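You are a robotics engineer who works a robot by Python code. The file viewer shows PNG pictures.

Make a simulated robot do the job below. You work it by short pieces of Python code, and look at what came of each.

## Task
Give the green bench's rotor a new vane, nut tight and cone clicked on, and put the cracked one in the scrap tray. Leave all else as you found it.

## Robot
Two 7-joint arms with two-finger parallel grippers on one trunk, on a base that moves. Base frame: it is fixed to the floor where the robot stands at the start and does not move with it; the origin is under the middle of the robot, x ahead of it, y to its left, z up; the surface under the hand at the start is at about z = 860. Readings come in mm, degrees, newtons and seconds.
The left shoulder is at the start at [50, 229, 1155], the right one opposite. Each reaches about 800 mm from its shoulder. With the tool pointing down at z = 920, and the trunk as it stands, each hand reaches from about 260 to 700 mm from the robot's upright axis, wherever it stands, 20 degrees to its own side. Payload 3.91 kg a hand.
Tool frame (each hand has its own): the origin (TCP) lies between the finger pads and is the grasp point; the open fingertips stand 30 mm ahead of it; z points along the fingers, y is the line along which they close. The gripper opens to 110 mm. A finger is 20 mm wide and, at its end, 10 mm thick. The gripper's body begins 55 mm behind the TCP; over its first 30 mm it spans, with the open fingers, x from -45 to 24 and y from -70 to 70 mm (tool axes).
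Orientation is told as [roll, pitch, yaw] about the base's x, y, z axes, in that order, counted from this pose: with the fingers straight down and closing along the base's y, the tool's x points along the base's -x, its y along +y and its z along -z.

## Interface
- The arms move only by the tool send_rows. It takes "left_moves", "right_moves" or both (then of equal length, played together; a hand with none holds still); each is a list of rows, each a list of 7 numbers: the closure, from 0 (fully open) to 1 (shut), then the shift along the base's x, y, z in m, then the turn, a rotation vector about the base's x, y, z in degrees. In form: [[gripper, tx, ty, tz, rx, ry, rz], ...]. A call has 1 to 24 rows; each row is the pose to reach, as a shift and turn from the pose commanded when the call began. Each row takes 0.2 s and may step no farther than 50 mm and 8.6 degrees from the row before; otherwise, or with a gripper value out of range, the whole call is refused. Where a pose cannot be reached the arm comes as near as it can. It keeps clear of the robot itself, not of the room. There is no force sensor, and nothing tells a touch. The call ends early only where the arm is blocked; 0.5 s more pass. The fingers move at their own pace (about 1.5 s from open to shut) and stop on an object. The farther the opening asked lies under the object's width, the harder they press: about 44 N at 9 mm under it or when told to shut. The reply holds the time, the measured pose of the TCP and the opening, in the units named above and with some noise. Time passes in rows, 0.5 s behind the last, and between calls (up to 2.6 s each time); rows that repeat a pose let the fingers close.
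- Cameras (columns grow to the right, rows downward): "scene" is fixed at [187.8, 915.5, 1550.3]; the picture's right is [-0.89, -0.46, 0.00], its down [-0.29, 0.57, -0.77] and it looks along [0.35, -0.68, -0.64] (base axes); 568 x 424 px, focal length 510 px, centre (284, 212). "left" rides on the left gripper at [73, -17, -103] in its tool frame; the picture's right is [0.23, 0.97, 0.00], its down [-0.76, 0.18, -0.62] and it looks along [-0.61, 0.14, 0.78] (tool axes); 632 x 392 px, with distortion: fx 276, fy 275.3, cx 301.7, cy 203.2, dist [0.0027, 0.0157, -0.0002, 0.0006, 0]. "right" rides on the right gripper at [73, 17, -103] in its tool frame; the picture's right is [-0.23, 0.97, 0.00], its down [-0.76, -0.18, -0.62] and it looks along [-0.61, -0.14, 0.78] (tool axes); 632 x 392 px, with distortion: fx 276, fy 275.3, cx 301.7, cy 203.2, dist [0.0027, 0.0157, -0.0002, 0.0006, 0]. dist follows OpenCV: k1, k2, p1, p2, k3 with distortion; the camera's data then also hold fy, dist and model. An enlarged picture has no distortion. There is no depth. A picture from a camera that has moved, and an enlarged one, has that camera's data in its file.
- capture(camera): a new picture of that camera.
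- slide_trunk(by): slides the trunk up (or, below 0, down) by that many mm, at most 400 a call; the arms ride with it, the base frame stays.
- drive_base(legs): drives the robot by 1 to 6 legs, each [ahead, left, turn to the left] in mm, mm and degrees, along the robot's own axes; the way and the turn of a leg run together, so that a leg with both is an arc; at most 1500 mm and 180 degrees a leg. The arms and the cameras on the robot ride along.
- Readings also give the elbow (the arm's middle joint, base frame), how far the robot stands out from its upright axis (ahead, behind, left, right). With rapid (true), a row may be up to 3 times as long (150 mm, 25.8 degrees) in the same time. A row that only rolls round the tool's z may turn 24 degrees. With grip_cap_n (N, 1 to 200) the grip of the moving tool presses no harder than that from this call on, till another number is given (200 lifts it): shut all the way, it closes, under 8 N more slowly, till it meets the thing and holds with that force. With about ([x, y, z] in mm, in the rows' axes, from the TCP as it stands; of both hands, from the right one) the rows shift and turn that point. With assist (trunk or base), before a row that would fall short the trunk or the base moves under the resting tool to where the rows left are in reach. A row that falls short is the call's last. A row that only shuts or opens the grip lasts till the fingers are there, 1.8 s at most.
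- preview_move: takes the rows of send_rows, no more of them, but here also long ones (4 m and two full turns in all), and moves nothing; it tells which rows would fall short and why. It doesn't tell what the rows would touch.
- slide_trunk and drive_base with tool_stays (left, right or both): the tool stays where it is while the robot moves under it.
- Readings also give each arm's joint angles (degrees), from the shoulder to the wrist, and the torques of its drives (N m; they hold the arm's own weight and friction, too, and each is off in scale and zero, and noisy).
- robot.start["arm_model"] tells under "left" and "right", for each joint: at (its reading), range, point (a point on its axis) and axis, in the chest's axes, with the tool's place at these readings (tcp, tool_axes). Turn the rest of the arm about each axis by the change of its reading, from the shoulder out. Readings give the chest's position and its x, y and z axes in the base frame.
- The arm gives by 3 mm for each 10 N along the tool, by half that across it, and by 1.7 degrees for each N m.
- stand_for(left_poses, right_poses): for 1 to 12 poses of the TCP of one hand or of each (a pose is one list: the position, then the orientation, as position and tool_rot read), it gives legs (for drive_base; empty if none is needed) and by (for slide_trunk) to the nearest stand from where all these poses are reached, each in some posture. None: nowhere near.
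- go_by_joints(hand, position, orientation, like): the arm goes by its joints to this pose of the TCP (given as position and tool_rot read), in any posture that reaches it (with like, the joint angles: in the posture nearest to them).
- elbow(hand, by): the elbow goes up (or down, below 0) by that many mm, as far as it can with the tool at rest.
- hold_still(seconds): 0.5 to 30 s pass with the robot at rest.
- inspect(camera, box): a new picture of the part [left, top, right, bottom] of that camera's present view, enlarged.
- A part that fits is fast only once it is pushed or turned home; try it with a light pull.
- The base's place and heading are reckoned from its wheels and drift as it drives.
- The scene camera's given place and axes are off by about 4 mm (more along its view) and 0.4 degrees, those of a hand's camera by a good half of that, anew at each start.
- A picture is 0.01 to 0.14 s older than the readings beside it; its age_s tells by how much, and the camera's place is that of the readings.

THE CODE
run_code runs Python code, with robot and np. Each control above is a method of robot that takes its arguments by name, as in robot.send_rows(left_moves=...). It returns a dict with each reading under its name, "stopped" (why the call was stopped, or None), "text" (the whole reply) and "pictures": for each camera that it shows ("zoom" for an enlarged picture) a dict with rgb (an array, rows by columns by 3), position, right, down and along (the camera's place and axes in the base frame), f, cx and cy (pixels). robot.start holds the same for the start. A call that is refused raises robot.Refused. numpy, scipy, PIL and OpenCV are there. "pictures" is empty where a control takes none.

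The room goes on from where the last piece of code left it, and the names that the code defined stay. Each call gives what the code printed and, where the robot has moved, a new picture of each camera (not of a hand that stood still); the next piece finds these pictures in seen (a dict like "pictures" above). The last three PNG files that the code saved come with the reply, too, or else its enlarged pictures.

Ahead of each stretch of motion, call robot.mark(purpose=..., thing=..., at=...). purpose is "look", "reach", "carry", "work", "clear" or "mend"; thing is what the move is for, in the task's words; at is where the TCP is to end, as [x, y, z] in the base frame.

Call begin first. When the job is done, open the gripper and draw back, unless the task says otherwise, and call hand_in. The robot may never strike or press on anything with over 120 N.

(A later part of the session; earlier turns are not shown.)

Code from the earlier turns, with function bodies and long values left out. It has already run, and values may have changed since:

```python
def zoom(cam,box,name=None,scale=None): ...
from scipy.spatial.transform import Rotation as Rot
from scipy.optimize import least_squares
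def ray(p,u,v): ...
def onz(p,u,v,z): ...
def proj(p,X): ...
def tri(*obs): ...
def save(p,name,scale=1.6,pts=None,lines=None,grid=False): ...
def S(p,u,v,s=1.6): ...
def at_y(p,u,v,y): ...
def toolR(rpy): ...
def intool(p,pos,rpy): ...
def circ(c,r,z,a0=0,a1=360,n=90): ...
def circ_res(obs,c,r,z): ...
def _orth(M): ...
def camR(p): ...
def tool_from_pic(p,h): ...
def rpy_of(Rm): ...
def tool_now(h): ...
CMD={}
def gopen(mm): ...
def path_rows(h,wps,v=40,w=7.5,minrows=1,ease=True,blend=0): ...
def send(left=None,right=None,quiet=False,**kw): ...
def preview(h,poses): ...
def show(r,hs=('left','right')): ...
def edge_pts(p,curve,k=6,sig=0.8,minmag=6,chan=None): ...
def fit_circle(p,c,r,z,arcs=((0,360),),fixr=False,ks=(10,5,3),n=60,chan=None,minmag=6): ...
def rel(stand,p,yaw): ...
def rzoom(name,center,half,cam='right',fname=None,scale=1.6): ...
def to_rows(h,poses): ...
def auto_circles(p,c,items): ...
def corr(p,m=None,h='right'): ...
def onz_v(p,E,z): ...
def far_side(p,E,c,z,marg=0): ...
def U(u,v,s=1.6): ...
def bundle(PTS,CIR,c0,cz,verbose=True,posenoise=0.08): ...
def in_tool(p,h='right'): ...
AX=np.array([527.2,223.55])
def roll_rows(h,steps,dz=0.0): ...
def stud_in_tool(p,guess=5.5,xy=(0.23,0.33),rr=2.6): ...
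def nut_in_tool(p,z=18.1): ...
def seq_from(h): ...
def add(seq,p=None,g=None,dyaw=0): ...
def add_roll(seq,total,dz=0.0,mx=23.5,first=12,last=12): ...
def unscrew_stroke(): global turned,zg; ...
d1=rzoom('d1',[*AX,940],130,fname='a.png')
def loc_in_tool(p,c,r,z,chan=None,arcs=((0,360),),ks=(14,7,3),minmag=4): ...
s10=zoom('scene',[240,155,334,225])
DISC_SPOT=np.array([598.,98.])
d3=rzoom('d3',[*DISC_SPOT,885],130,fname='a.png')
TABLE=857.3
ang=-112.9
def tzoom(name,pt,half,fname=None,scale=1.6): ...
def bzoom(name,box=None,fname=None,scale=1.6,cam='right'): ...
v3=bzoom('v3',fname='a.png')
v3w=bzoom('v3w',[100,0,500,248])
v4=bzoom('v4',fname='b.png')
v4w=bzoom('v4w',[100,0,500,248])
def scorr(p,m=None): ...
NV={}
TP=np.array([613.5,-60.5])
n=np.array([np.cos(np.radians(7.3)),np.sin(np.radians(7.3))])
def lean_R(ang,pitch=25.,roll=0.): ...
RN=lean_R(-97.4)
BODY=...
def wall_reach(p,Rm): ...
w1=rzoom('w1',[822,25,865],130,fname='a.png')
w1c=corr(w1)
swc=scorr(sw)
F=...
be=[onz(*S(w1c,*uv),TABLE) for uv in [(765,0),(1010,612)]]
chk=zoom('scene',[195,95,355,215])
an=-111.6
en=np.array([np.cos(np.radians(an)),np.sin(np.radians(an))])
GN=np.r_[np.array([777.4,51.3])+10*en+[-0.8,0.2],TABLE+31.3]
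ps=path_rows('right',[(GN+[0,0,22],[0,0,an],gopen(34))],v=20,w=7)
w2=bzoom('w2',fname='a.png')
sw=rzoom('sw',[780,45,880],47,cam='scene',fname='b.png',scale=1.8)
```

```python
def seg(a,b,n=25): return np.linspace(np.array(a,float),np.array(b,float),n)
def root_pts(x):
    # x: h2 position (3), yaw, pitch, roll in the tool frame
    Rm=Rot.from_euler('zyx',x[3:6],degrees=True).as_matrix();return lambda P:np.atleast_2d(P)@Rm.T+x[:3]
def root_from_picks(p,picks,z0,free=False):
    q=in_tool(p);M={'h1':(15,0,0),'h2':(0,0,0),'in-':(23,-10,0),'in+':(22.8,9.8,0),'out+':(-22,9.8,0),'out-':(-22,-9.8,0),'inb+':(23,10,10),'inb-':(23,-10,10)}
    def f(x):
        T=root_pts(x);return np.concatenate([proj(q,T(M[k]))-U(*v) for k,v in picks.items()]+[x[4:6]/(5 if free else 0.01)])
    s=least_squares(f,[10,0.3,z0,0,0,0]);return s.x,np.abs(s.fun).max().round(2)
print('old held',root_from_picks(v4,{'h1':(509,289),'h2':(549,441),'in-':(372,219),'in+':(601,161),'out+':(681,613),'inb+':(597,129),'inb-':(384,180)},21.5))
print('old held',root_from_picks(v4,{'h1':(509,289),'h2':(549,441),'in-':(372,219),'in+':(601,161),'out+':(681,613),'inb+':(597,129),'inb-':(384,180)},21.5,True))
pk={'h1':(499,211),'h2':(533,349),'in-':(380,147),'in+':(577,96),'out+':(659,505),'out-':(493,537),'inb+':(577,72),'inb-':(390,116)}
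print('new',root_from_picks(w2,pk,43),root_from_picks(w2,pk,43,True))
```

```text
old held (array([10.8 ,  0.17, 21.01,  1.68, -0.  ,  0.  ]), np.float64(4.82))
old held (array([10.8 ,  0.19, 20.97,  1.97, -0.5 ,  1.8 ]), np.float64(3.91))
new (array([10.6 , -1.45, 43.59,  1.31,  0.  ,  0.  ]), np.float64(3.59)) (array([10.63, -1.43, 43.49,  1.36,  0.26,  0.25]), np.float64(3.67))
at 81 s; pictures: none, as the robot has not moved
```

```python
def line_fit(q,a,b,ks=(10,5,3),minmag=2):
    a=np.array(a,float);b=np.array(b,float)
    for k in ks:
        E=edge_pts(q,seg(a,b,30),k,minmag=minmag);X=onz_v(q,E,a[2])
        d=(b-a)[:2]/np.linalg.norm((b-a)[:2]);nn=np.array([-d[1],d[0]]);s=(X[:,:2]-a[:2])@d;t=(X[:,:2]-a[:2])@nn
        f=least_squares(lambda c:c[0]+c[1]*s-t,[0,0],loss='soft_l1',f_scale=.05);L=np.linalg.norm(b-a)
        a[:2],b[:2]=a[:2]+f.x[0]*nn,b[:2]+(f.x[0]+f.x[1]*L)*nn
    return a,b,round(float(np.median(np.abs(f.fun))),3)
for nm,p,z,pks in(('old',v4,21.5,{'h1':(509,289),'h2':(549,441),'in-':(372,219),'in+':(601,161),'out+':(681,613)}),('new',w2,43.6,pk)):
    q=in_tool(p);print(nm,{k:onz(*S(q,*v),z)[:2].round(2).tolist() for k,v in pks.items()})
q=in_tool(v4);print(line_fit(q,(32,-9.7,21.5),(12,-9.7,21.5)),line_fit(q,(32,10.2,31.5),(14,10.2,31.5)))
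q=in_tool(w2);print(line_fit(q,(32,-11,43.6),(-8,-11.6,43.6)),line_fit(q,(32,9,53.6),(-8,8.5,53.6)))
save(in_tool(v4),'a.png',1.6,lines=[[(33.5,-9.65,21.5),(-11.5,-9.65,21.5)],[(33.5,10.35,21.5),(-11.5,10.35,21.5)],[(33.5,10.35,31.5),(-11.5,10.35,31.5)],circ((10.5,.35),3,21.5),circ((25.5,.35),3,21.5)])
```

```text
old {'h1': [25.17, 0.53], 'h2': [10.22, 0.36], 'in-': [33.76, -9.12], 'in+': [33.77, 10.7], 'out+': [-11.77, 8.75]}
new {'h1': [25.05, -1.19], 'h2': [10.21, -1.53], 'in-': [33.72, -10.78], 'in+': [33.7, 8.87], 'out+': [-11.48, 7.79], 'out-': [-11.01, -11.85], 'inb+': [35.76, 9.37], 'inb-': [36.21, -8.95]}
(array([32.  , -9.23, 21.5 ]), array([12.  , -9.44, 21.5 ]), 0.014) (array([32.  , 10.53, 31.5 ]), array([14. , 10.4, 31.5]), 0.009)
(array([ 32.  , -10.87,  43.6 ]), array([ -8.  , -11.87,  43.6 ]), 0.008) (array([32.  ,  8.88, 53.6 ]), array([-7.99,  7.93, 53.6 ]), 0.005)
at 81 s; pictures: a.png
```

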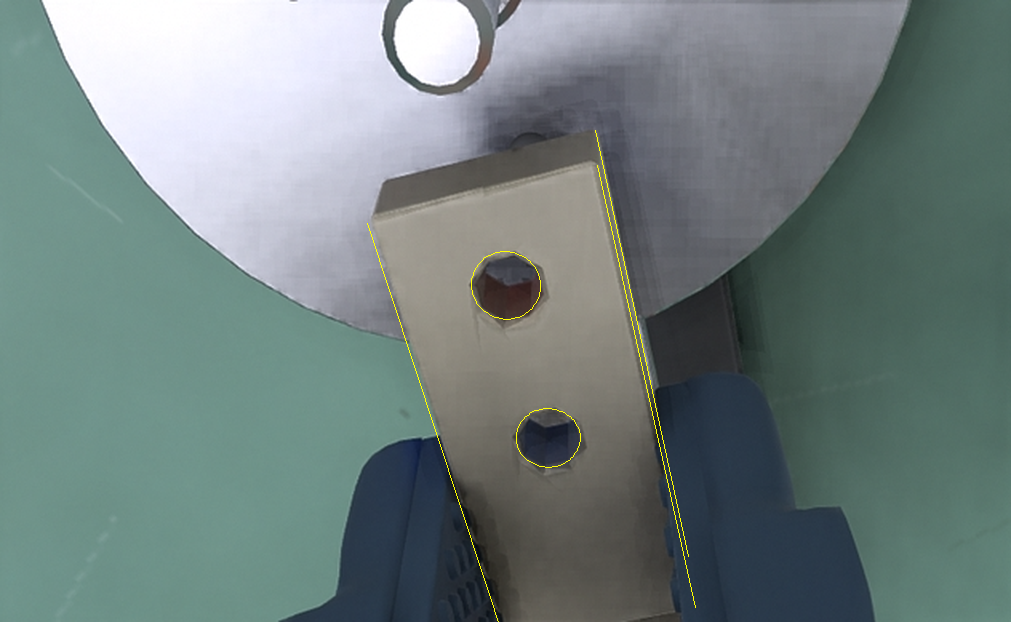

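```python
GN2=np.array([772.92-1.7,42.2+0.7,888.5])
ps=path_rows('right',[(GN2+[0,0,8],[0,0,-112.4],gopen(32)),(GN2,None,gopen(30))],v=8)
r=send(right=ps,quiet=True)
w3=bzoom('w3')
q=in_tool(w3);print(line_fit(q,(32,-9.3,21.5),(0,-9.6,21.5),ks=(20,8,3)),line_fit(q,(32,10.5,31.5),(0,10.4,31.5),ks=(20,8,3)))
q=seq_from('right');add(q,g=gopen(9))
r=send(right=q[1:])
w4=bzoom('w4',fname='a.png')
q=in_tool(w4);print(line_fit(q,(32,-9.3,21.5),(12,-9.5,21.5)),line_fit(q,(32,10.5,31.5),(14,10.4,31.5)))
sw2=rzoom('sw2',[770,20,880],47,cam='scene',fname='b.png',scale=1.8)
```

```text
(array([31.99, -8.51, 21.5 ]), array([-0.01, -8.9 , 21.5 ]), 0.008) (array([32.  , 11.22, 31.5 ]), array([-0.  , 10.85, 31.5 ]), 0.003)
right: read [770.1  44.3 890.1] [  -0.1   -0.1 -112.3] open 19.1 cmd [771.22  42.9  888.5 ] [   0.     0.  -112.4]
   cam-tcp [771.04  43.71 889.76] [  -0.09   -0.1  -112.32] err [-0.18  0.81  1.26]
   q [97.6, 32.6, -121.9, 62.1, -70.3, 69.2, -27.3] tau [12.81, -0.27, 7.16, -1.72, 0.07, -0.09, 0.04]
   t 83.2 stopped None chest [129.7, 151.2, 1156.9] ["right joints allow a turn about the tool's z of: [200.0, -140.0]"]
(array([32. , -9.2, 21.5]), array([12.  , -9.36, 21.5 ]), 0.007) (array([32.  , 10.53, 31.5 ]), array([14.  , 10.39, 31.5 ]), 0.004)
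at 83 s; pictures: scene, right, a.png, b.png
```

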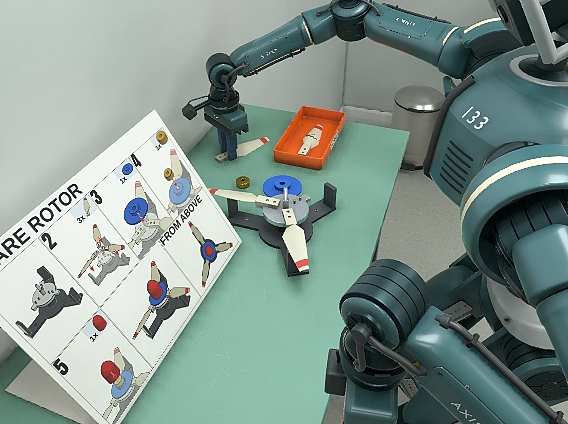

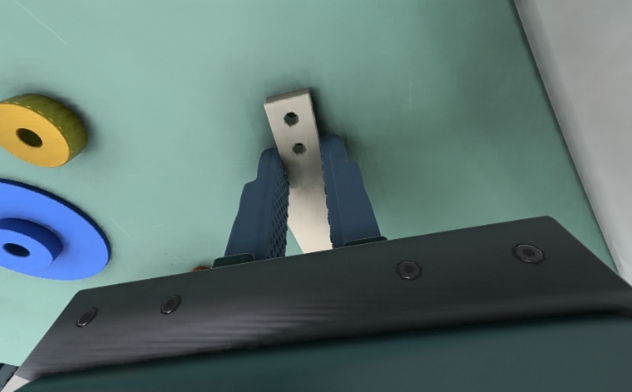

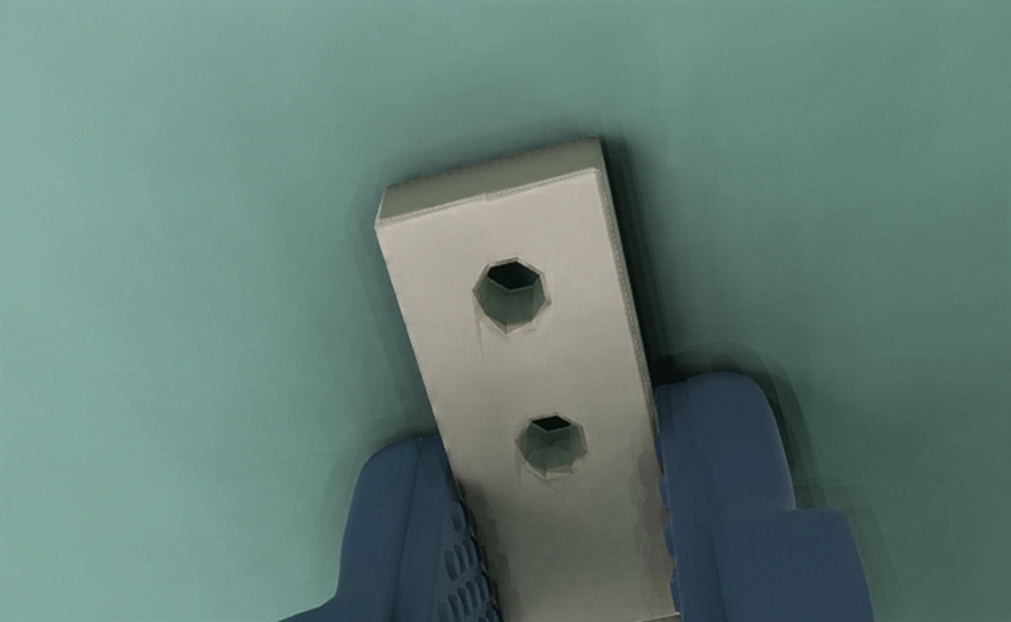

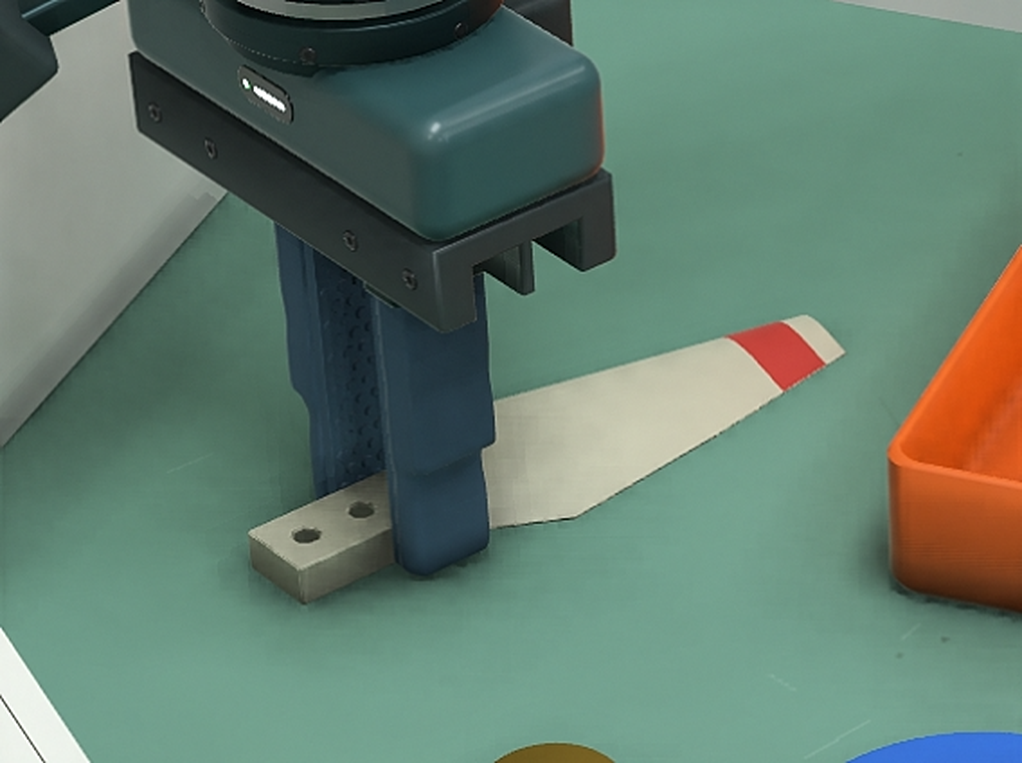

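```python
robot.mark(purpose='carry',thing='new vane',at=[508.6,177.5,948.4])
c=CMD['right']
ps=path_rows('right',[(c['p']+[0,0,25],None,None),([735,60,965],None,None),([545,160,990],[0,0,ang],None),([512,175,984],None,None),([508.6,177.3,974],None,None)],v=36)
ps+=[(np.array([508.6,177.3,z]),ps[-1][1],ps[-1][2]) for z in(968,965)]
print(preview('right',ps))
r=send(right=ps)
w5=bzoom('w5',fname='a.png');w5w=bzoom('w5w',[100,0,500,248],fname='c.png')
s15=zoom('scene',[260,165,354,235]);save(s15,'b.png',1.8)
```

```text
every row is in reach
right: read [508.7 177.3 967.3] [   0.1    0.  -112.9] open 19.1 cmd [508.6 177.3 965. ] [   0.     0.  -112.9]
   cam-tcp [508.86 176.42 965.91] [   0.17   -0.05 -112.83] err [ 0.26 -0.88  0.91]
   q [117.9, 25.8, -120.1, 117.0, -73.8, 64.7, 30.1] tau [8.61, 0.59, 7.16, -1.29, -0.03, 0.0, 0.06]
   t 86.3 stopped None chest [129.7, 151.2, 1157.1] ["right joints allow a turn about the tool's z of: [160.0, -200.0]"]
at 86 s; pictures: scene, right, a.png, c.png, b.png
```

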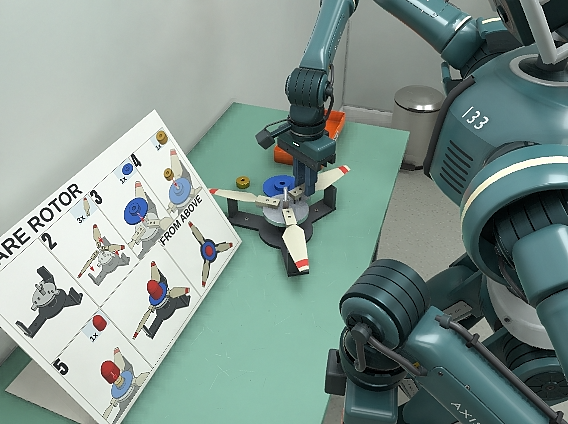

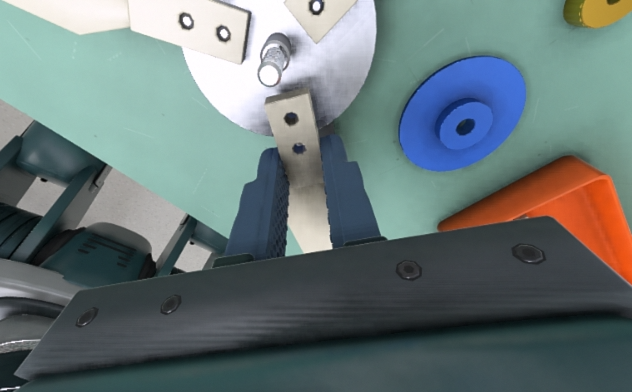

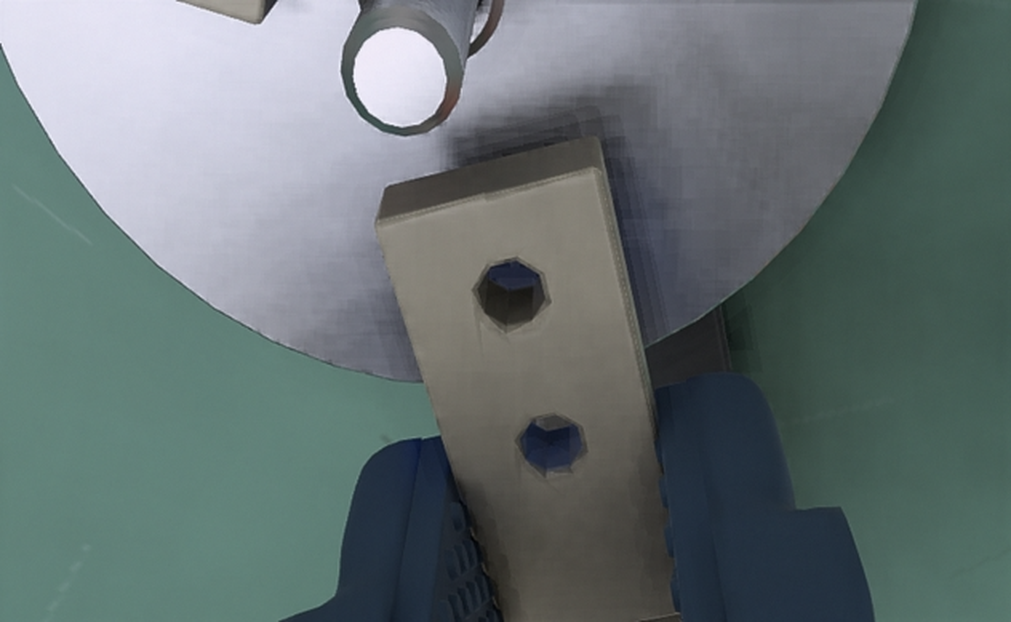

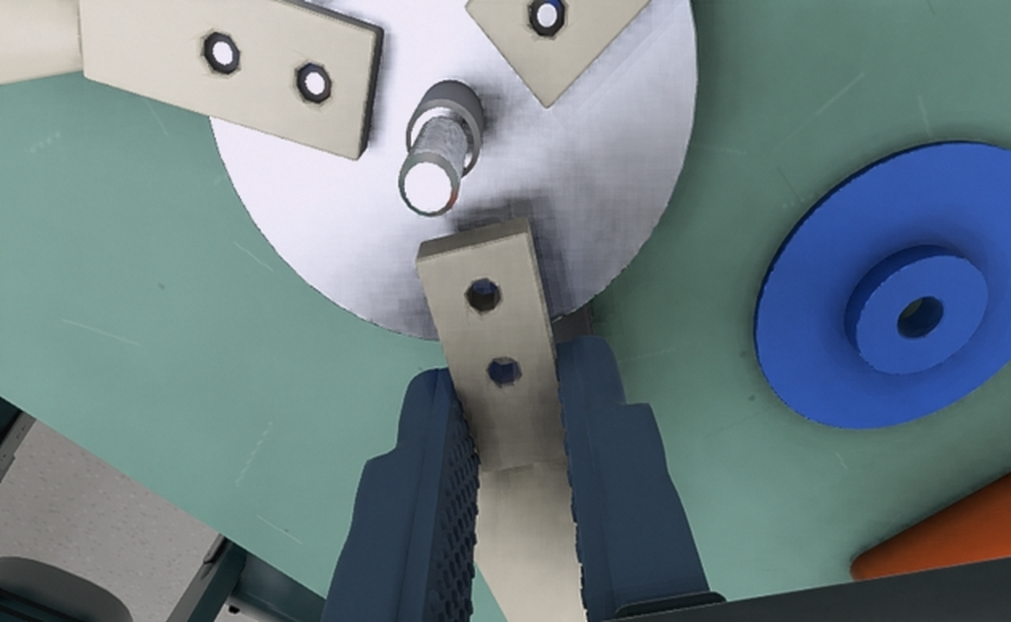

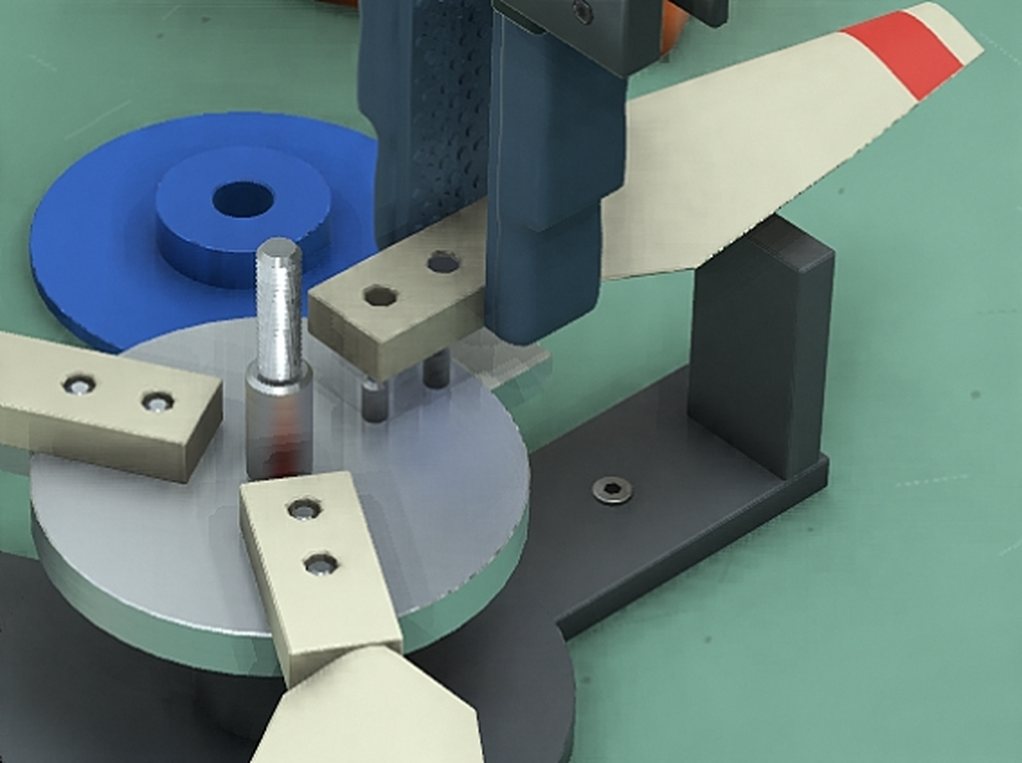

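```python
def blob(p,uv,rad=11):
    im=p['rgb'].astype(float).mean(2);u,v=uv
    for it in range(3):
        yy,xx=np.mgrid[0:im.shape[0],0:im.shape[1]];m=(xx-u)**2+(yy-v)**2<rad**2
        hi,lo=np.percentile(im[m],97),np.percentile(im[m],10);w=np.clip((im-lo)/(hi-lo)-0.45,0,0.3)*m
        u,v=(w*xx).sum()/w.sum(),(w*yy).sum()/w.sum()
    return np.array([u,v])
def hubfeat(p,guess_shift,dbg=None):
    q=in_tool(p);out={}
    for k,X in HUB.items():
        uv=proj(q,X+guess_shift)
        if not(12<uv[0]<620 and 9<uv[1]<380): continue
        if k=='stud':
            x,E,e=fit_circle(q,(X+guess_shift)[:2],2.95,(X+guess_shift)[2],ks=(8,4,3));out[k]=proj(q,np.r_[x[:2],x[3]])
        else: out[k]=blob(p,blob(p,uv,10),9.5)
    return out
def pol(r,a): return np.array([48+r*np.cos(np.radians(a)),0.6+r*np.sin(np.radians(a)),22.3])
HUB={'stud':np.array([48,0.6,-19.5]),'l1':pol(22.8,-59.5),'l2':pol(37.7,-59.5),'f1':pol(22.8,60.5)}
fr=hubfeat(v3w,np.zeros(3));q=in_tool(v3w)
HUB={k:onz(q,*fr[k],HUB[k][2]) for k in fr};print(HUB)
save(q,'a.png',1.6,pts=list(HUB.values()))
def hub_pose(p,g):
    ft=hubfeat(p,np.array(g,float));q=in_tool(p)
    def T(x,X): return Rot.from_euler('z',x[3],degrees=True).apply(X)+x[:3]
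    s=least_squares(lambda x:np.concatenate([proj(q,T(x,HUB[k]))-v for k,v in ft.items()]),np.r_[g,0])
    pins=[T(s.x,np.array(a)) for a in PINS]
    return s.x,s.fun,pins
PINS=[onz(*S(in_tool(v3),510,285),22.3),onz(*S(in_tool(v3),551,434),22.3)];print('pins',PINS,'old holes seated',onz(*S(in_tool(v3),509,287),21.5),onz(*S(in_tool(v3),549,438),21.5))
HOLES=[onz(*S(in_tool(w5),511,295),21.5),onz(*S(in_tool(w5),551,446),21.5)];print('holes',HOLES)
print(hub_pose(w5w,[0.5,0,16.5]))
print('v4',hub_pose(v4w,[0.5,1.5,28.5]))
```

```text
{'stud': array([ 48.16,   0.93, -19.5 ]), 'l1': array([ 59.55, -19.05,  22.3 ]), 'l2': array([ 67.  , -31.98,  22.3 ]), 'f1': array([59.43, 20.62, 22.3 ])}
pins [array([25.2,  0.6, 22.3]), array([10.48,  0.61, 22.3 ])] old holes seated [25.34  0.57 21.5 ] [10.52  0.43 21.5 ]
holes [array([24.61,  0.56, 21.5 ]), array([ 9.68,  0.41, 21.5 ])]
(array([ 0.77, -0.54, 16.72,  0.05]), array([-0.32, -0.19, -0.08, -0.07,  0.09,  0.22,  0.39,  0.09]), [array([25.97,  0.09, 39.02]), array([11.25,  0.09, 39.02])])
v4 (array([ 0.05,  0.32, 28.54,  0.67]), array([-0.12, -0.01,  0.38,  0.  , -0.22,  0.01]), [array([25.24,  1.22, 50.84]), array([10.52,  1.06, 50.84])])
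at 86 s; pictures: a.png
```

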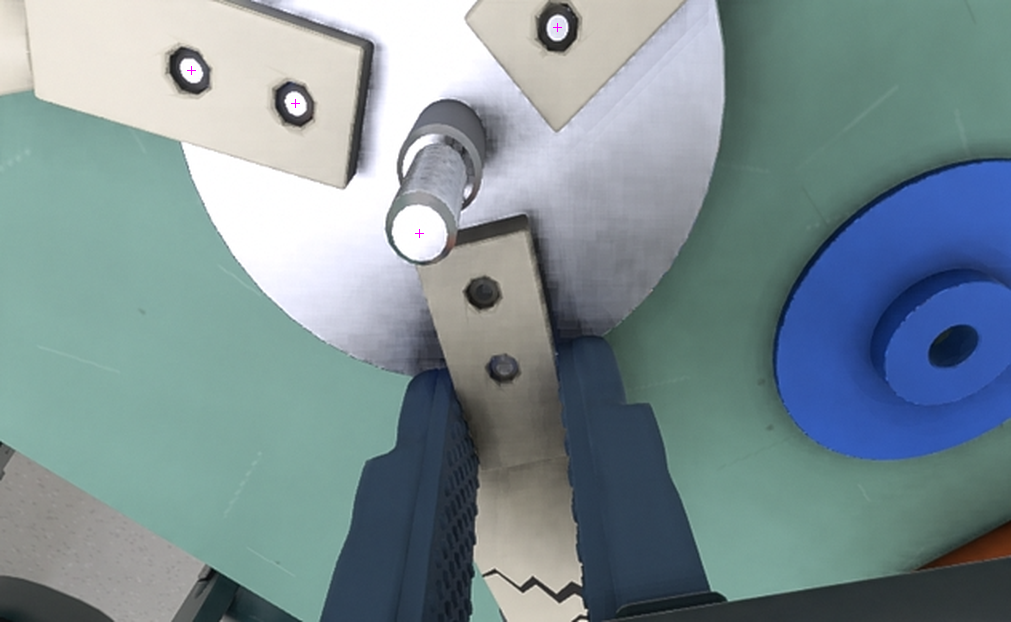

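```python
c=CMD['right'];p1=c['p']+[0.17,1.56,-5.5]
r=send(right=[(c['p']+[0.17,1.4,-3],c['R'],c['g']),(p1,c['R'],c['g'])])
w6w=bzoom('w6w',[100,0,500,248]);w6=bzoom('w6',fname='a.png')
x,res,pins=hub_pose(w6w,[-0.7,0,11.2]);print(x,res,pins,[a[:2]-b[:2] for a,b in zip(pins,HOLES)])
s16=zoom('scene',[260,165,354,235]);save(s16,'b.png',1.8)
```

```text
right: read [508.1 179.4 961.3] [   0.2    0.  -112.9] open 19.1 cmd [508.77 178.86 959.5 ] [   0.     0.  -112.9]
   cam-tcp [508.41 179.46 960.05] [   0.1    -0.06 -112.85] err [-0.36  0.6   0.55]
   q [117.2, 25.2, -120.4, 116.7, -74.5, 64.2, 30.6] tau [9.01, 0.04, 7.14, -1.16, 0.02, -0.08, 0.13]
   t 87.0 stopped None chest [129.7, 151.2, 1157.1] ["right joints allow a turn about the tool's z of: [160.0, -200.0]"]
[-0.87  0.26 11.53 -0.01] [-0.22 -0.24  0.02  0.02 -0.06  0.16  0.32  0.13] [array([24.34,  0.86, 33.83]), array([ 9.62,  0.87, 33.83])] [array([-0.28,  0.3 ]), array([-0.06,  0.46])]
at 87 s; pictures: scene, right, a.png, b.png
```

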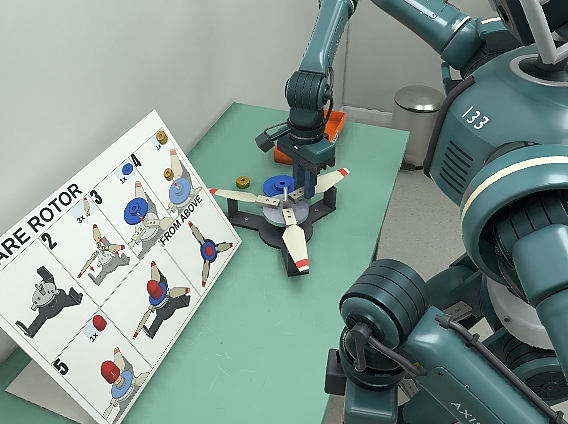

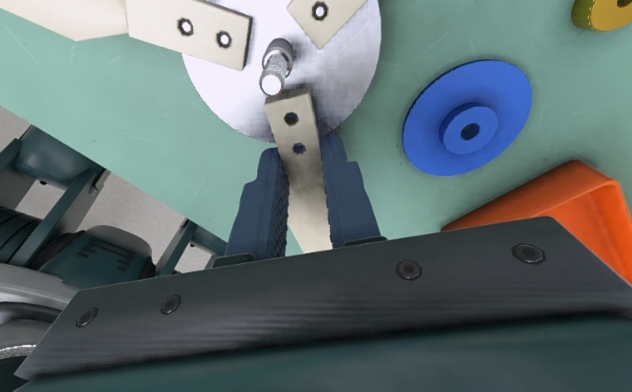

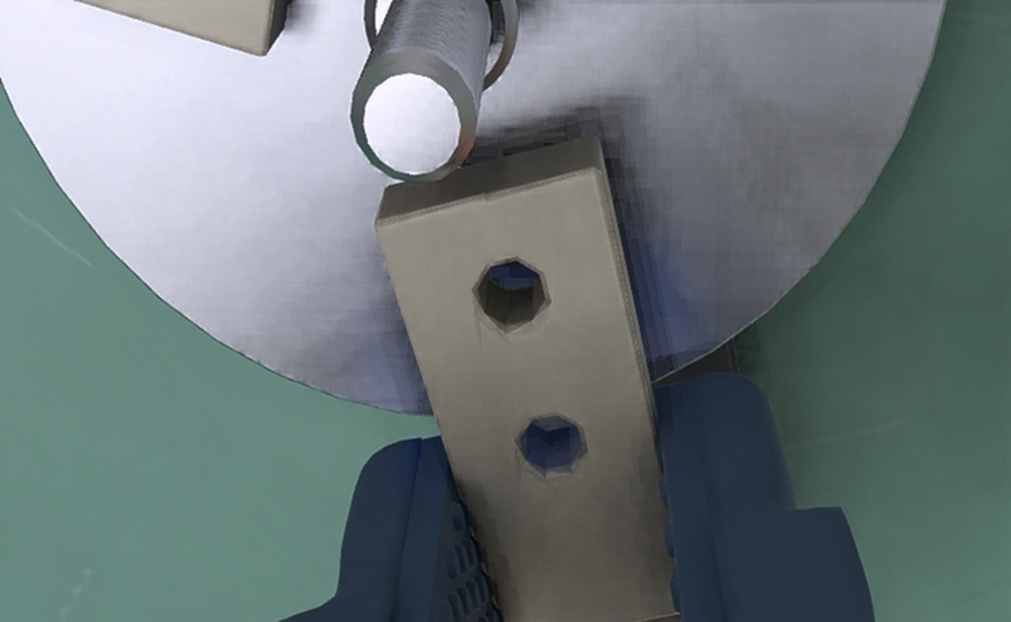

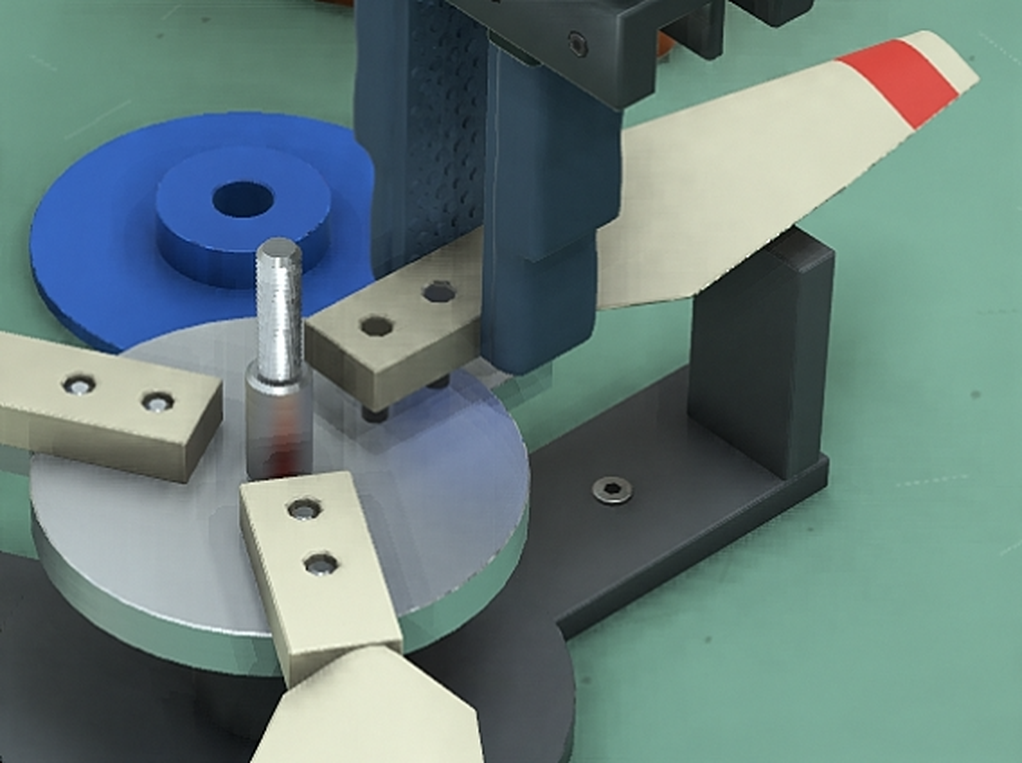

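```python
c=CMD['right'];p0=c['p']+[0.24,-0.2,0]
r=send(right=[(p0+[0,0,-d],c['R'],c['g']) for d in(1.5,3.5,6)],quiet=True)
w7w=bzoom('w7w',[100,0,500,248])
x,res,pins=hub_pose(w7w,[-0.8,0,5.5]);print(x,[a[:2]-b[:2] for a,b in zip(pins,HOLES)])
w7=bzoom('w7');q=in_tool(w7);e=line_fit(q,(33.2,-8,21.5),(33.2,8,21.5));print(e,line_fit(in_tool(w6),(33.2,-8,21.5),(33.2,8,21.5)))
if x[2]<6.6:
    r=send(right=[(p0+[0,0,-d],c['R'],c['g']) for d in(8.5,11,13)])
w8w=bzoom('w8w',[100,0,500,248]);w8=bzoom('w8',fname='a.png')
x,res,pins=hub_pose(w8w,[-0.8,0,0]);print(x,[a[:2]-b[:2] for a,b in zip(pins,HOLES)])
s17=zoom('scene',[260,165,354,235]);save(s17,'b.png',1.8)
```

```text
[-0.79  0.03  4.61  0.01] [array([-0.19,  0.08]), array([0.02, 0.23])]
(array([33.84, -8.  , 21.5 ]), array([33.38,  8.  , 21.5 ]), 0.062) (array([33.61, -8.  , 21.5 ]), array([33.48,  8.  , 21.5 ]), 0.018)
right: read [509.  179.5 951.3] [   0.3    0.  -112.8] open 19.1 cmd [509.01 178.66 946.5 ] [   0.     0.  -112.9]
   cam-tcp [509.91 179.72 948.91] [   0.16    0.03 -112.91] err [0.9  1.06 2.41]
   q [115.9, 24.7, -121.3, 116.6, -76.2, 63.1, 31.3] tau [7.46, -1.37, 6.9, -0.99, 0.0, -0.49, 0.03]
   t 88.9 stopped None chest [129.5, 150.8, 1157.2] ["right joints allow a turn about the tool's z of: [160.0, -200.0]"]
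[-0.83  0.09 -0.06 -0.06] [array([-0.23,  0.12]), array([-0.02,  0.28])]
at 89 s; pictures: scene, right, a.png, b.png
```

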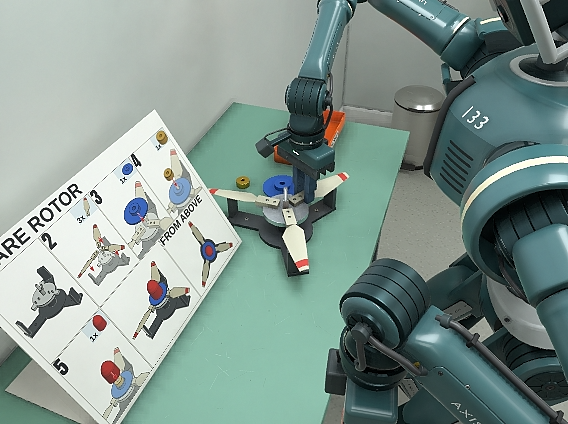

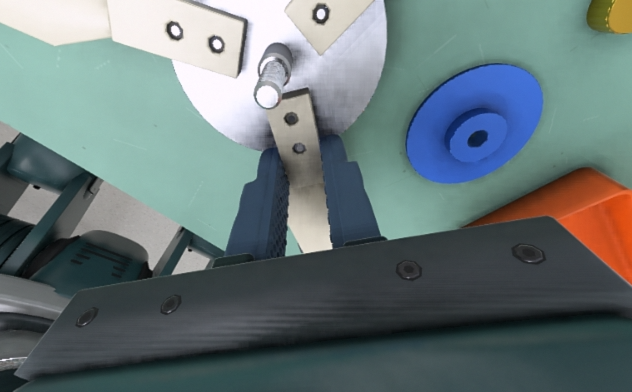

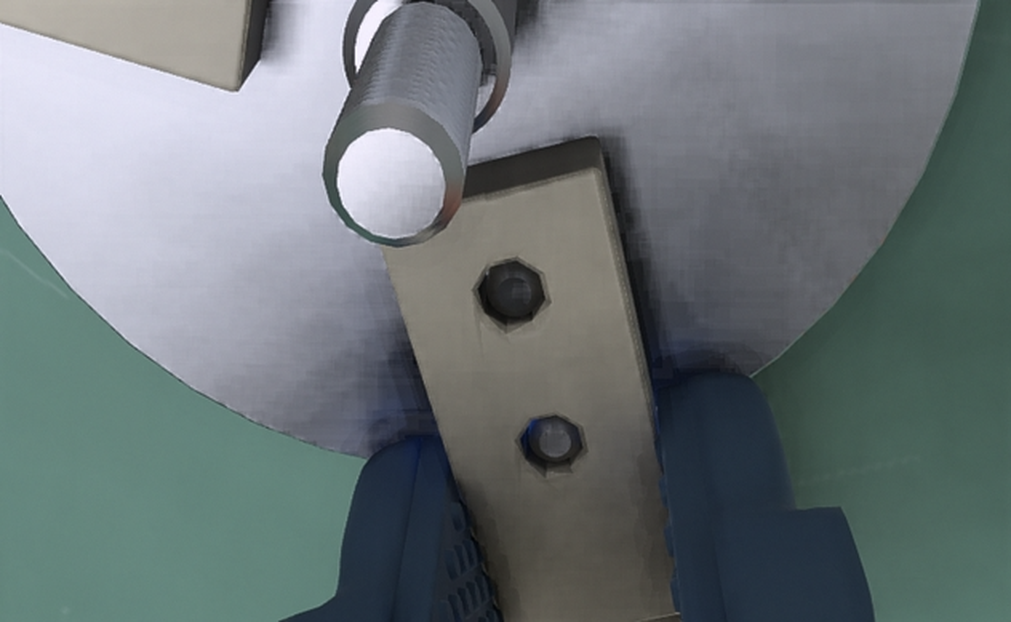

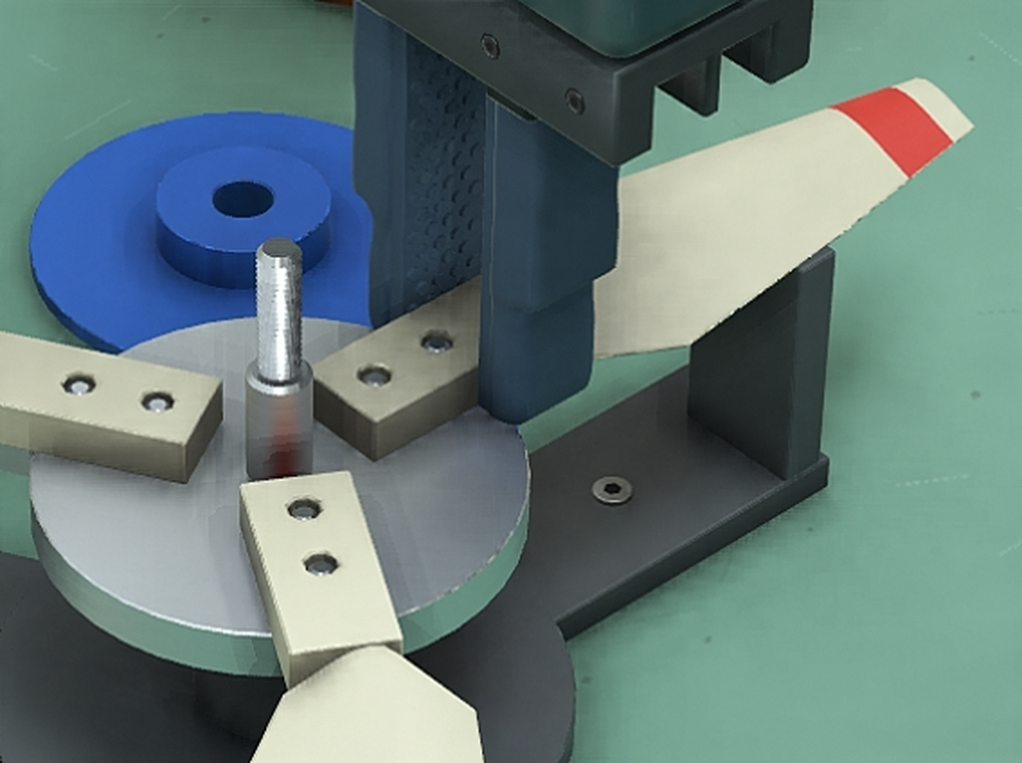

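```python
robot.mark(purpose='clear',thing='new vane',at=[509,178.7,985])
q=seq_from('right');add(q,p=CMD['right']['p']+[0,0,2]);add(q,g=gopen(34))
r=send(right=q[1:],quiet=True)
robot.mark(purpose='reach',thing='disc',at=[*DISC_SPOT,893])
c=CMD['right']
ps=path_rows('right',[(c['p']+[0,0,28],None,None),([525,160,992],[0,0,-104],gopen(40)),([588,106,975],[0,0,-70],gopen(50)),([*DISC_SPOT,940],[0,0,-60],gopen(52)),([*DISC_SPOT,914],None,None)],v=34,w=8)
r=send(right=ps)
d6=rzoom('d6',[*DISC_SPOT,862],130,fname='a.png')
def circle_tool(p,xy,r_true,z,**kw):
    q=in_tool(p);x,E,e=fit_circle(q,xy,r_true,z,**kw);o=q['position'];k=r_true/x[2]
    return o+k*(np.r_[x[:2],z]-o),round(e,3)
print('disc now',circle_tool(d6,(0,.3),43.8,53,chan=[-1,0,1],ks=(20,8,3)),'when held',circle_tool(d3,(0,.3),43.8,32,chan=[-1,0,1],ks=(20,8,3)))
s18=zoom('scene',[260,165,354,235]);save(s18,'b.png',1.8)
```

```text
right: read [598.4  97.5 916.4] [ -0.2   0.1 -60.1] open 50.8 cmd [598.  98. 914.] [  0.   0. -60.]
   cam-tcp [599.54  98.13 914.52] [ -0.1    0.09 -60.25] err [1.54 0.13 0.52]
   q [107.7, 40.7, -122.2, 108.0, -82.8, 66.8, -41.4] tau [10.15, 0.23, 8.25, -0.19, 0.07, -0.04, 0.17]
   t 92.0 stopped None chest [130.4, 150.5, 1156.5] ["right joints allow a turn about the tool's z of: [220.0, -130.0]"]
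disc now (array([-0.11,  0.96, 53.45]), 0.04) when held (array([-0.2 ,  0.27, 32.31]), 0.026)
at 92 s; pictures: scene, right, a.png, b.png
```

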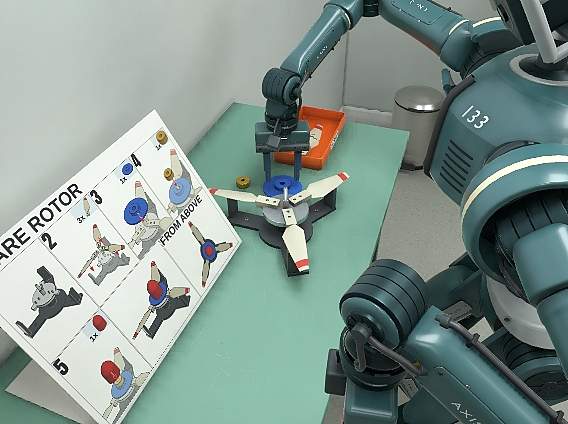

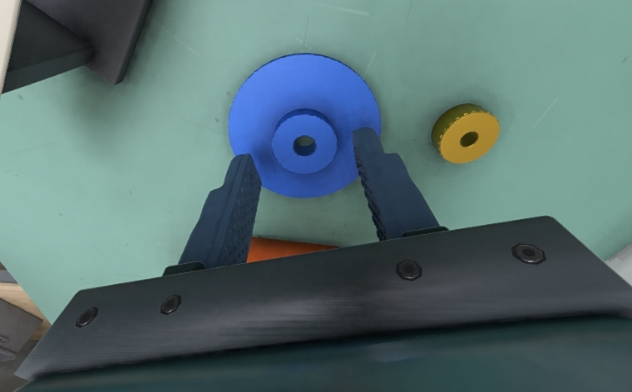

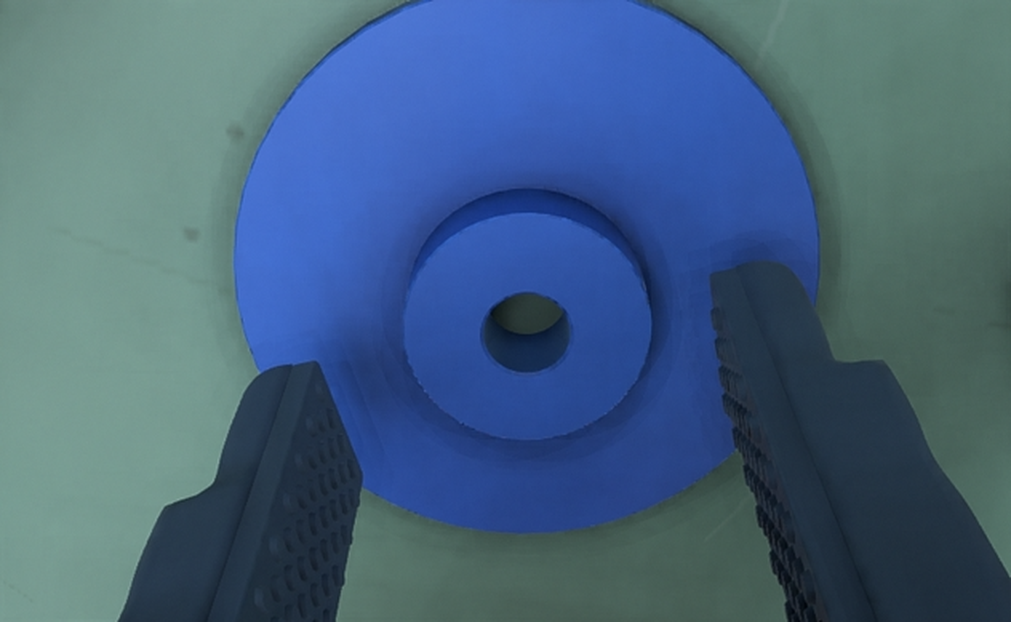

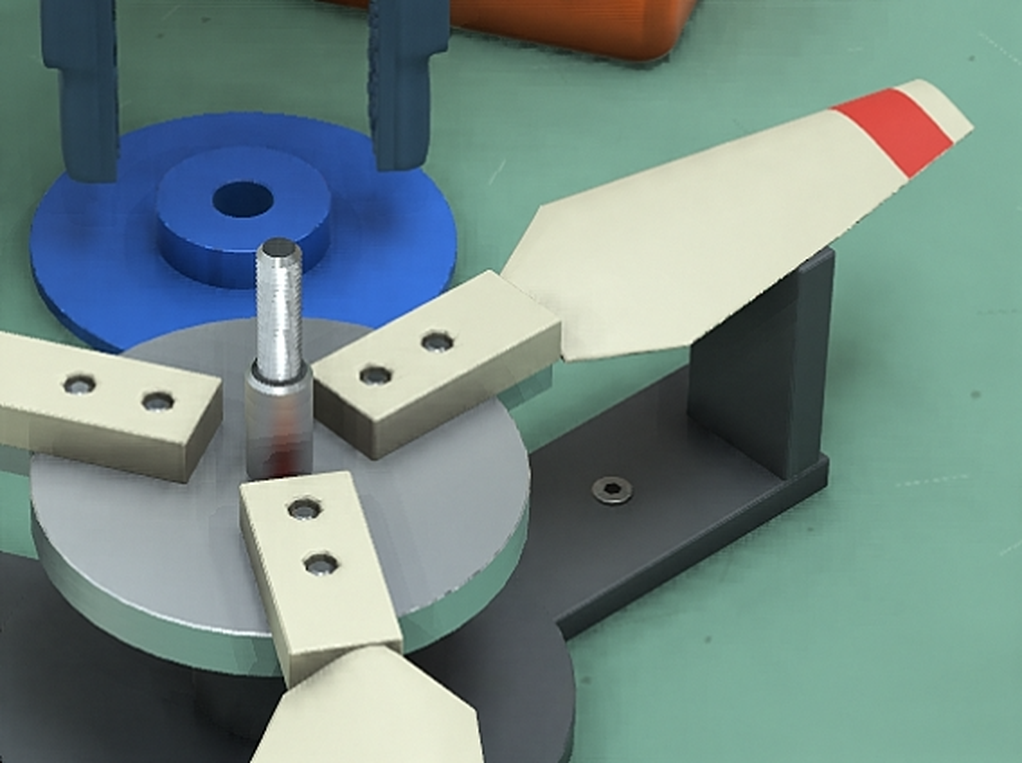

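```python
g=np.array([598.6,98.35,892.9])
ps=path_rows('right',[(g+[0,0,7],None,gopen(48)),(g,None,gopen(46))],v=10,ease=False)
ps.append((ps[-1][0],ps[-1][1],gopen(25)))
r=send(right=ps)
d7=rzoom('d7',[*DISC_SPOT,862],130)
dh=circle_tool(d7,(0,.3),43.8,32,chan=[-1,0,1],ks=(20,8,3));print(dh)
if 33.5<r['right_opening']<36 and np.hypot(*dh[0][:2])<2:
    robot.mark(purpose='carry',thing='disc',at=[528.6,223.7,963])
    ps=path_rows('right',[(g+[0,0,60],[0,0,-54],None),([592,110,1005],[0,0,-45],None),([540,205,1030],[0,0,-14],None),([528.6,223.7,1022],[0,0,-8],None),([528.6,223.7,1010],None,None)],v=36,w=8)
    r=send(right=ps)
d8=rzoom('d8',[*AX,950],160,fname='a.png')
s19=zoom('scene',[240,155,334,225]);save(s19,'b.png',1.8)
```

```text
right: read [598.1  99.1 893.4] [  0.   -0.1 -60.2] open 34.2 cmd [598.6   98.35 892.9 ] [  0.   0. -60.]
   cam-tcp [599.23  98.91 893.39] [ -0.09   0.11 -60.16] err [0.63 0.56 0.49]
   q [106.2, 39.6, -124.3, 107.1, -84.2, 64.0, -41.0] tau [9.82, -1.23, 8.08, -0.13, 0.05, -0.02, 0.05]
   t 93.7 stopped None chest [129.1, 151.6, 1155.5] ["right joints allow a turn about the tool's z of: [220.0, -130.0]"]
(array([-0.11,  0.33, 32.46]), 0.03)
right: read [ 525.9  226.  1013. ] [-0.1  0.1 -7.8] open 34.2 cmd [ 528.6  223.7 1010. ] [ 0.  0. -8.]
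   cam-tcp [ 527.58  225.4  1012.4 ] [-0.1   0.1  -7.88] err [-1.02  1.7   2.4 ]
   q [112.4, 21.5, -107.2, 105.2, -71.6, 76.9, -77.3] tau [10.4, 1.18, 8.23, -1.97, 0.06, -0.02, 0.06]
   t 96.2 stopped None chest [129.4, 151.0, 1157.8] ["right joints allow a turn about the tool's z of: [280.0, -90.0]"]
at 96 s; pictures: scene, right, a.png, b.png
```

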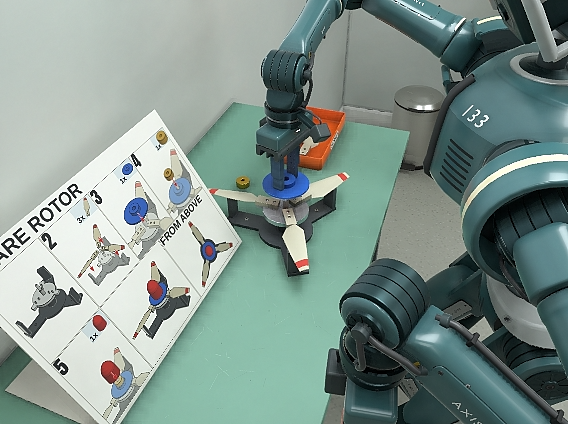

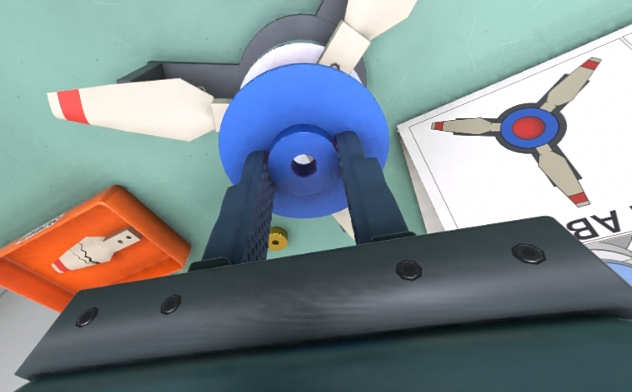

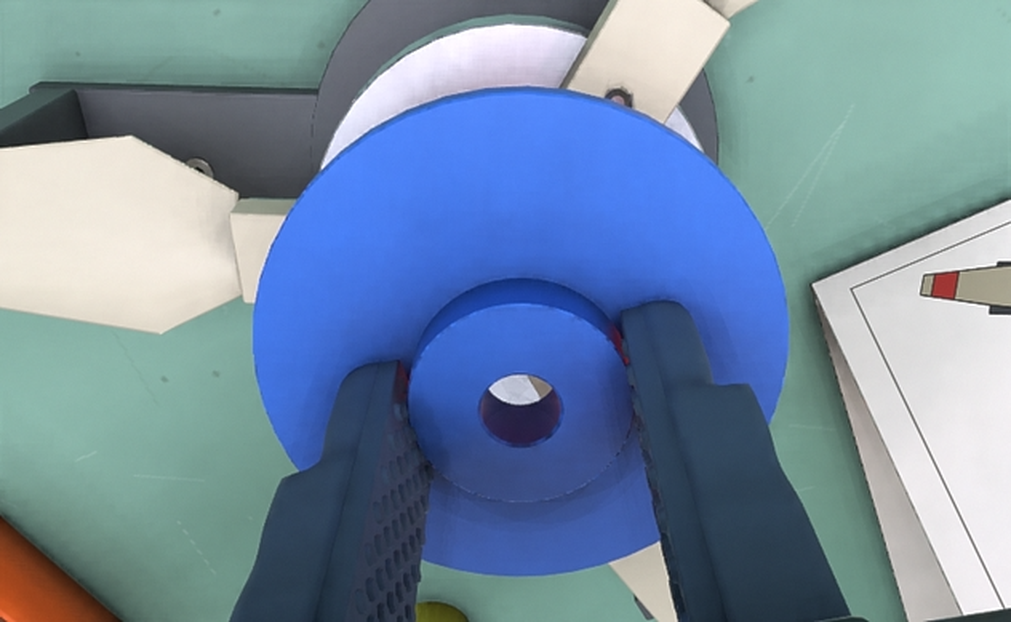

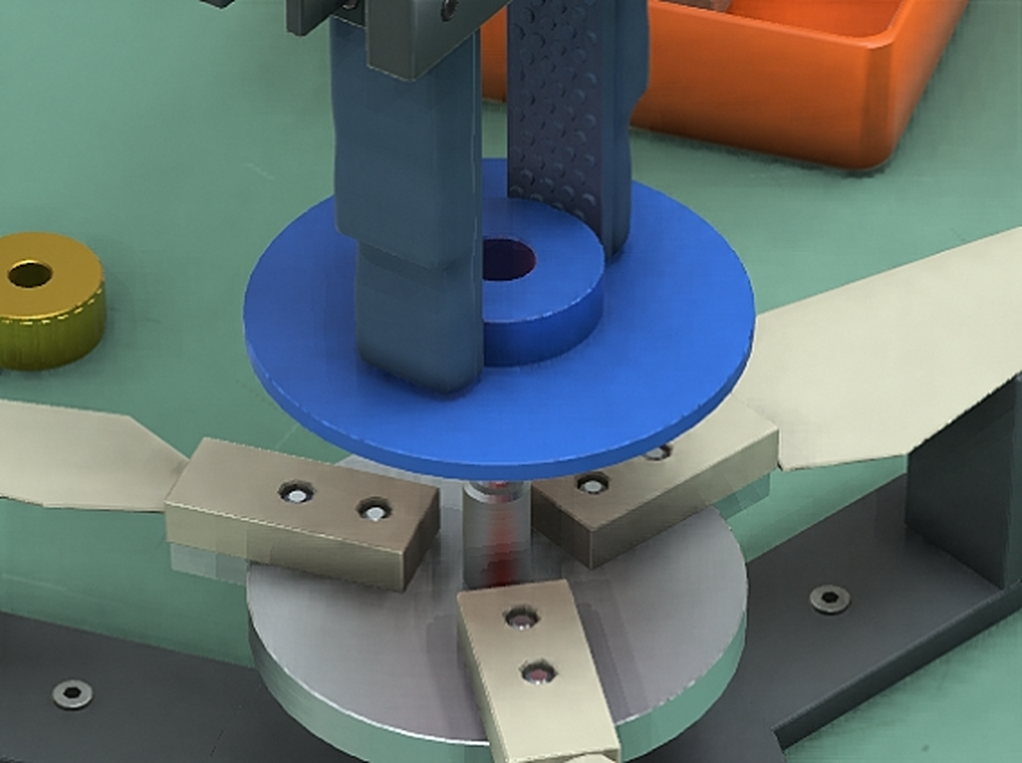

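```python
d8c=corr(d8);t,Rm=d8['tool']
off={'cA':((-31.9,-50.75),(231,213)),'cB':((-14.3,-58.5),(244,301)),'lB':((-28.1,53.4),(730,24))}
s=least_squares(lambda x:np.concatenate([proj(d8c,np.r_[x[:2]+a,x[2]])-U(*b) for a,b in off.values()]),[527,224,927]);print(s.x,s.fun,'tool',Rm.T@(s.x-t))
x,E,e=fit_circle(d8c,s.x[:2],44,s.x[2]-10,arcs=[(150,215)],ks=(6,3),fixr=False);print('hub',x,e)
d1c=corr(d1);s1_=least_squares(lambda x:np.concatenate([proj(d1c,np.r_[x[:2]+a,927.])-U(*b) for a,b in [((-31.9,-50.75),(155,219)),((-14.3,-58.5),(172,330))]]),[527,224]);print('d1 check',s1_.x,'vs 528.9 224.1')
print('disc in hand',circle_tool(d8,(0,.3),43.8,32,chan=[-1,0,1],ks=(20,8,3)))
for nm,p,z in(('hover',s19,980),('seated',s10,931.6)):
    x,E,e=fit_circle(scorr(p),[527,224.5],43.8,z,chan=[-1,0,1],arcs=[(-10,15),(15,40),(190,240)],ks=(14,6,3));print(nm,x,e)
```

```text
[528.67 224.27 926.6 ] [-0.05  0.81  0.73  0.57 -0.56 -1.18] tool [-1.39 -0.82 85.8 ]
hub [529.98 223.88  45.4  916.6 ] 0.0374773297869595
d1 check [528.87 223.73] vs 528.9 224.1
disc in hand (array([ 0.06,  0.39, 32.37]), 0.08)
hover [526.19 225.7   44.02 980.  ] 0.04438000909525641
seated [527.56 224.46  44.01 931.6 ] 0.05826289679281871
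at 96 s; pictures: none, as the robot has not moved
```

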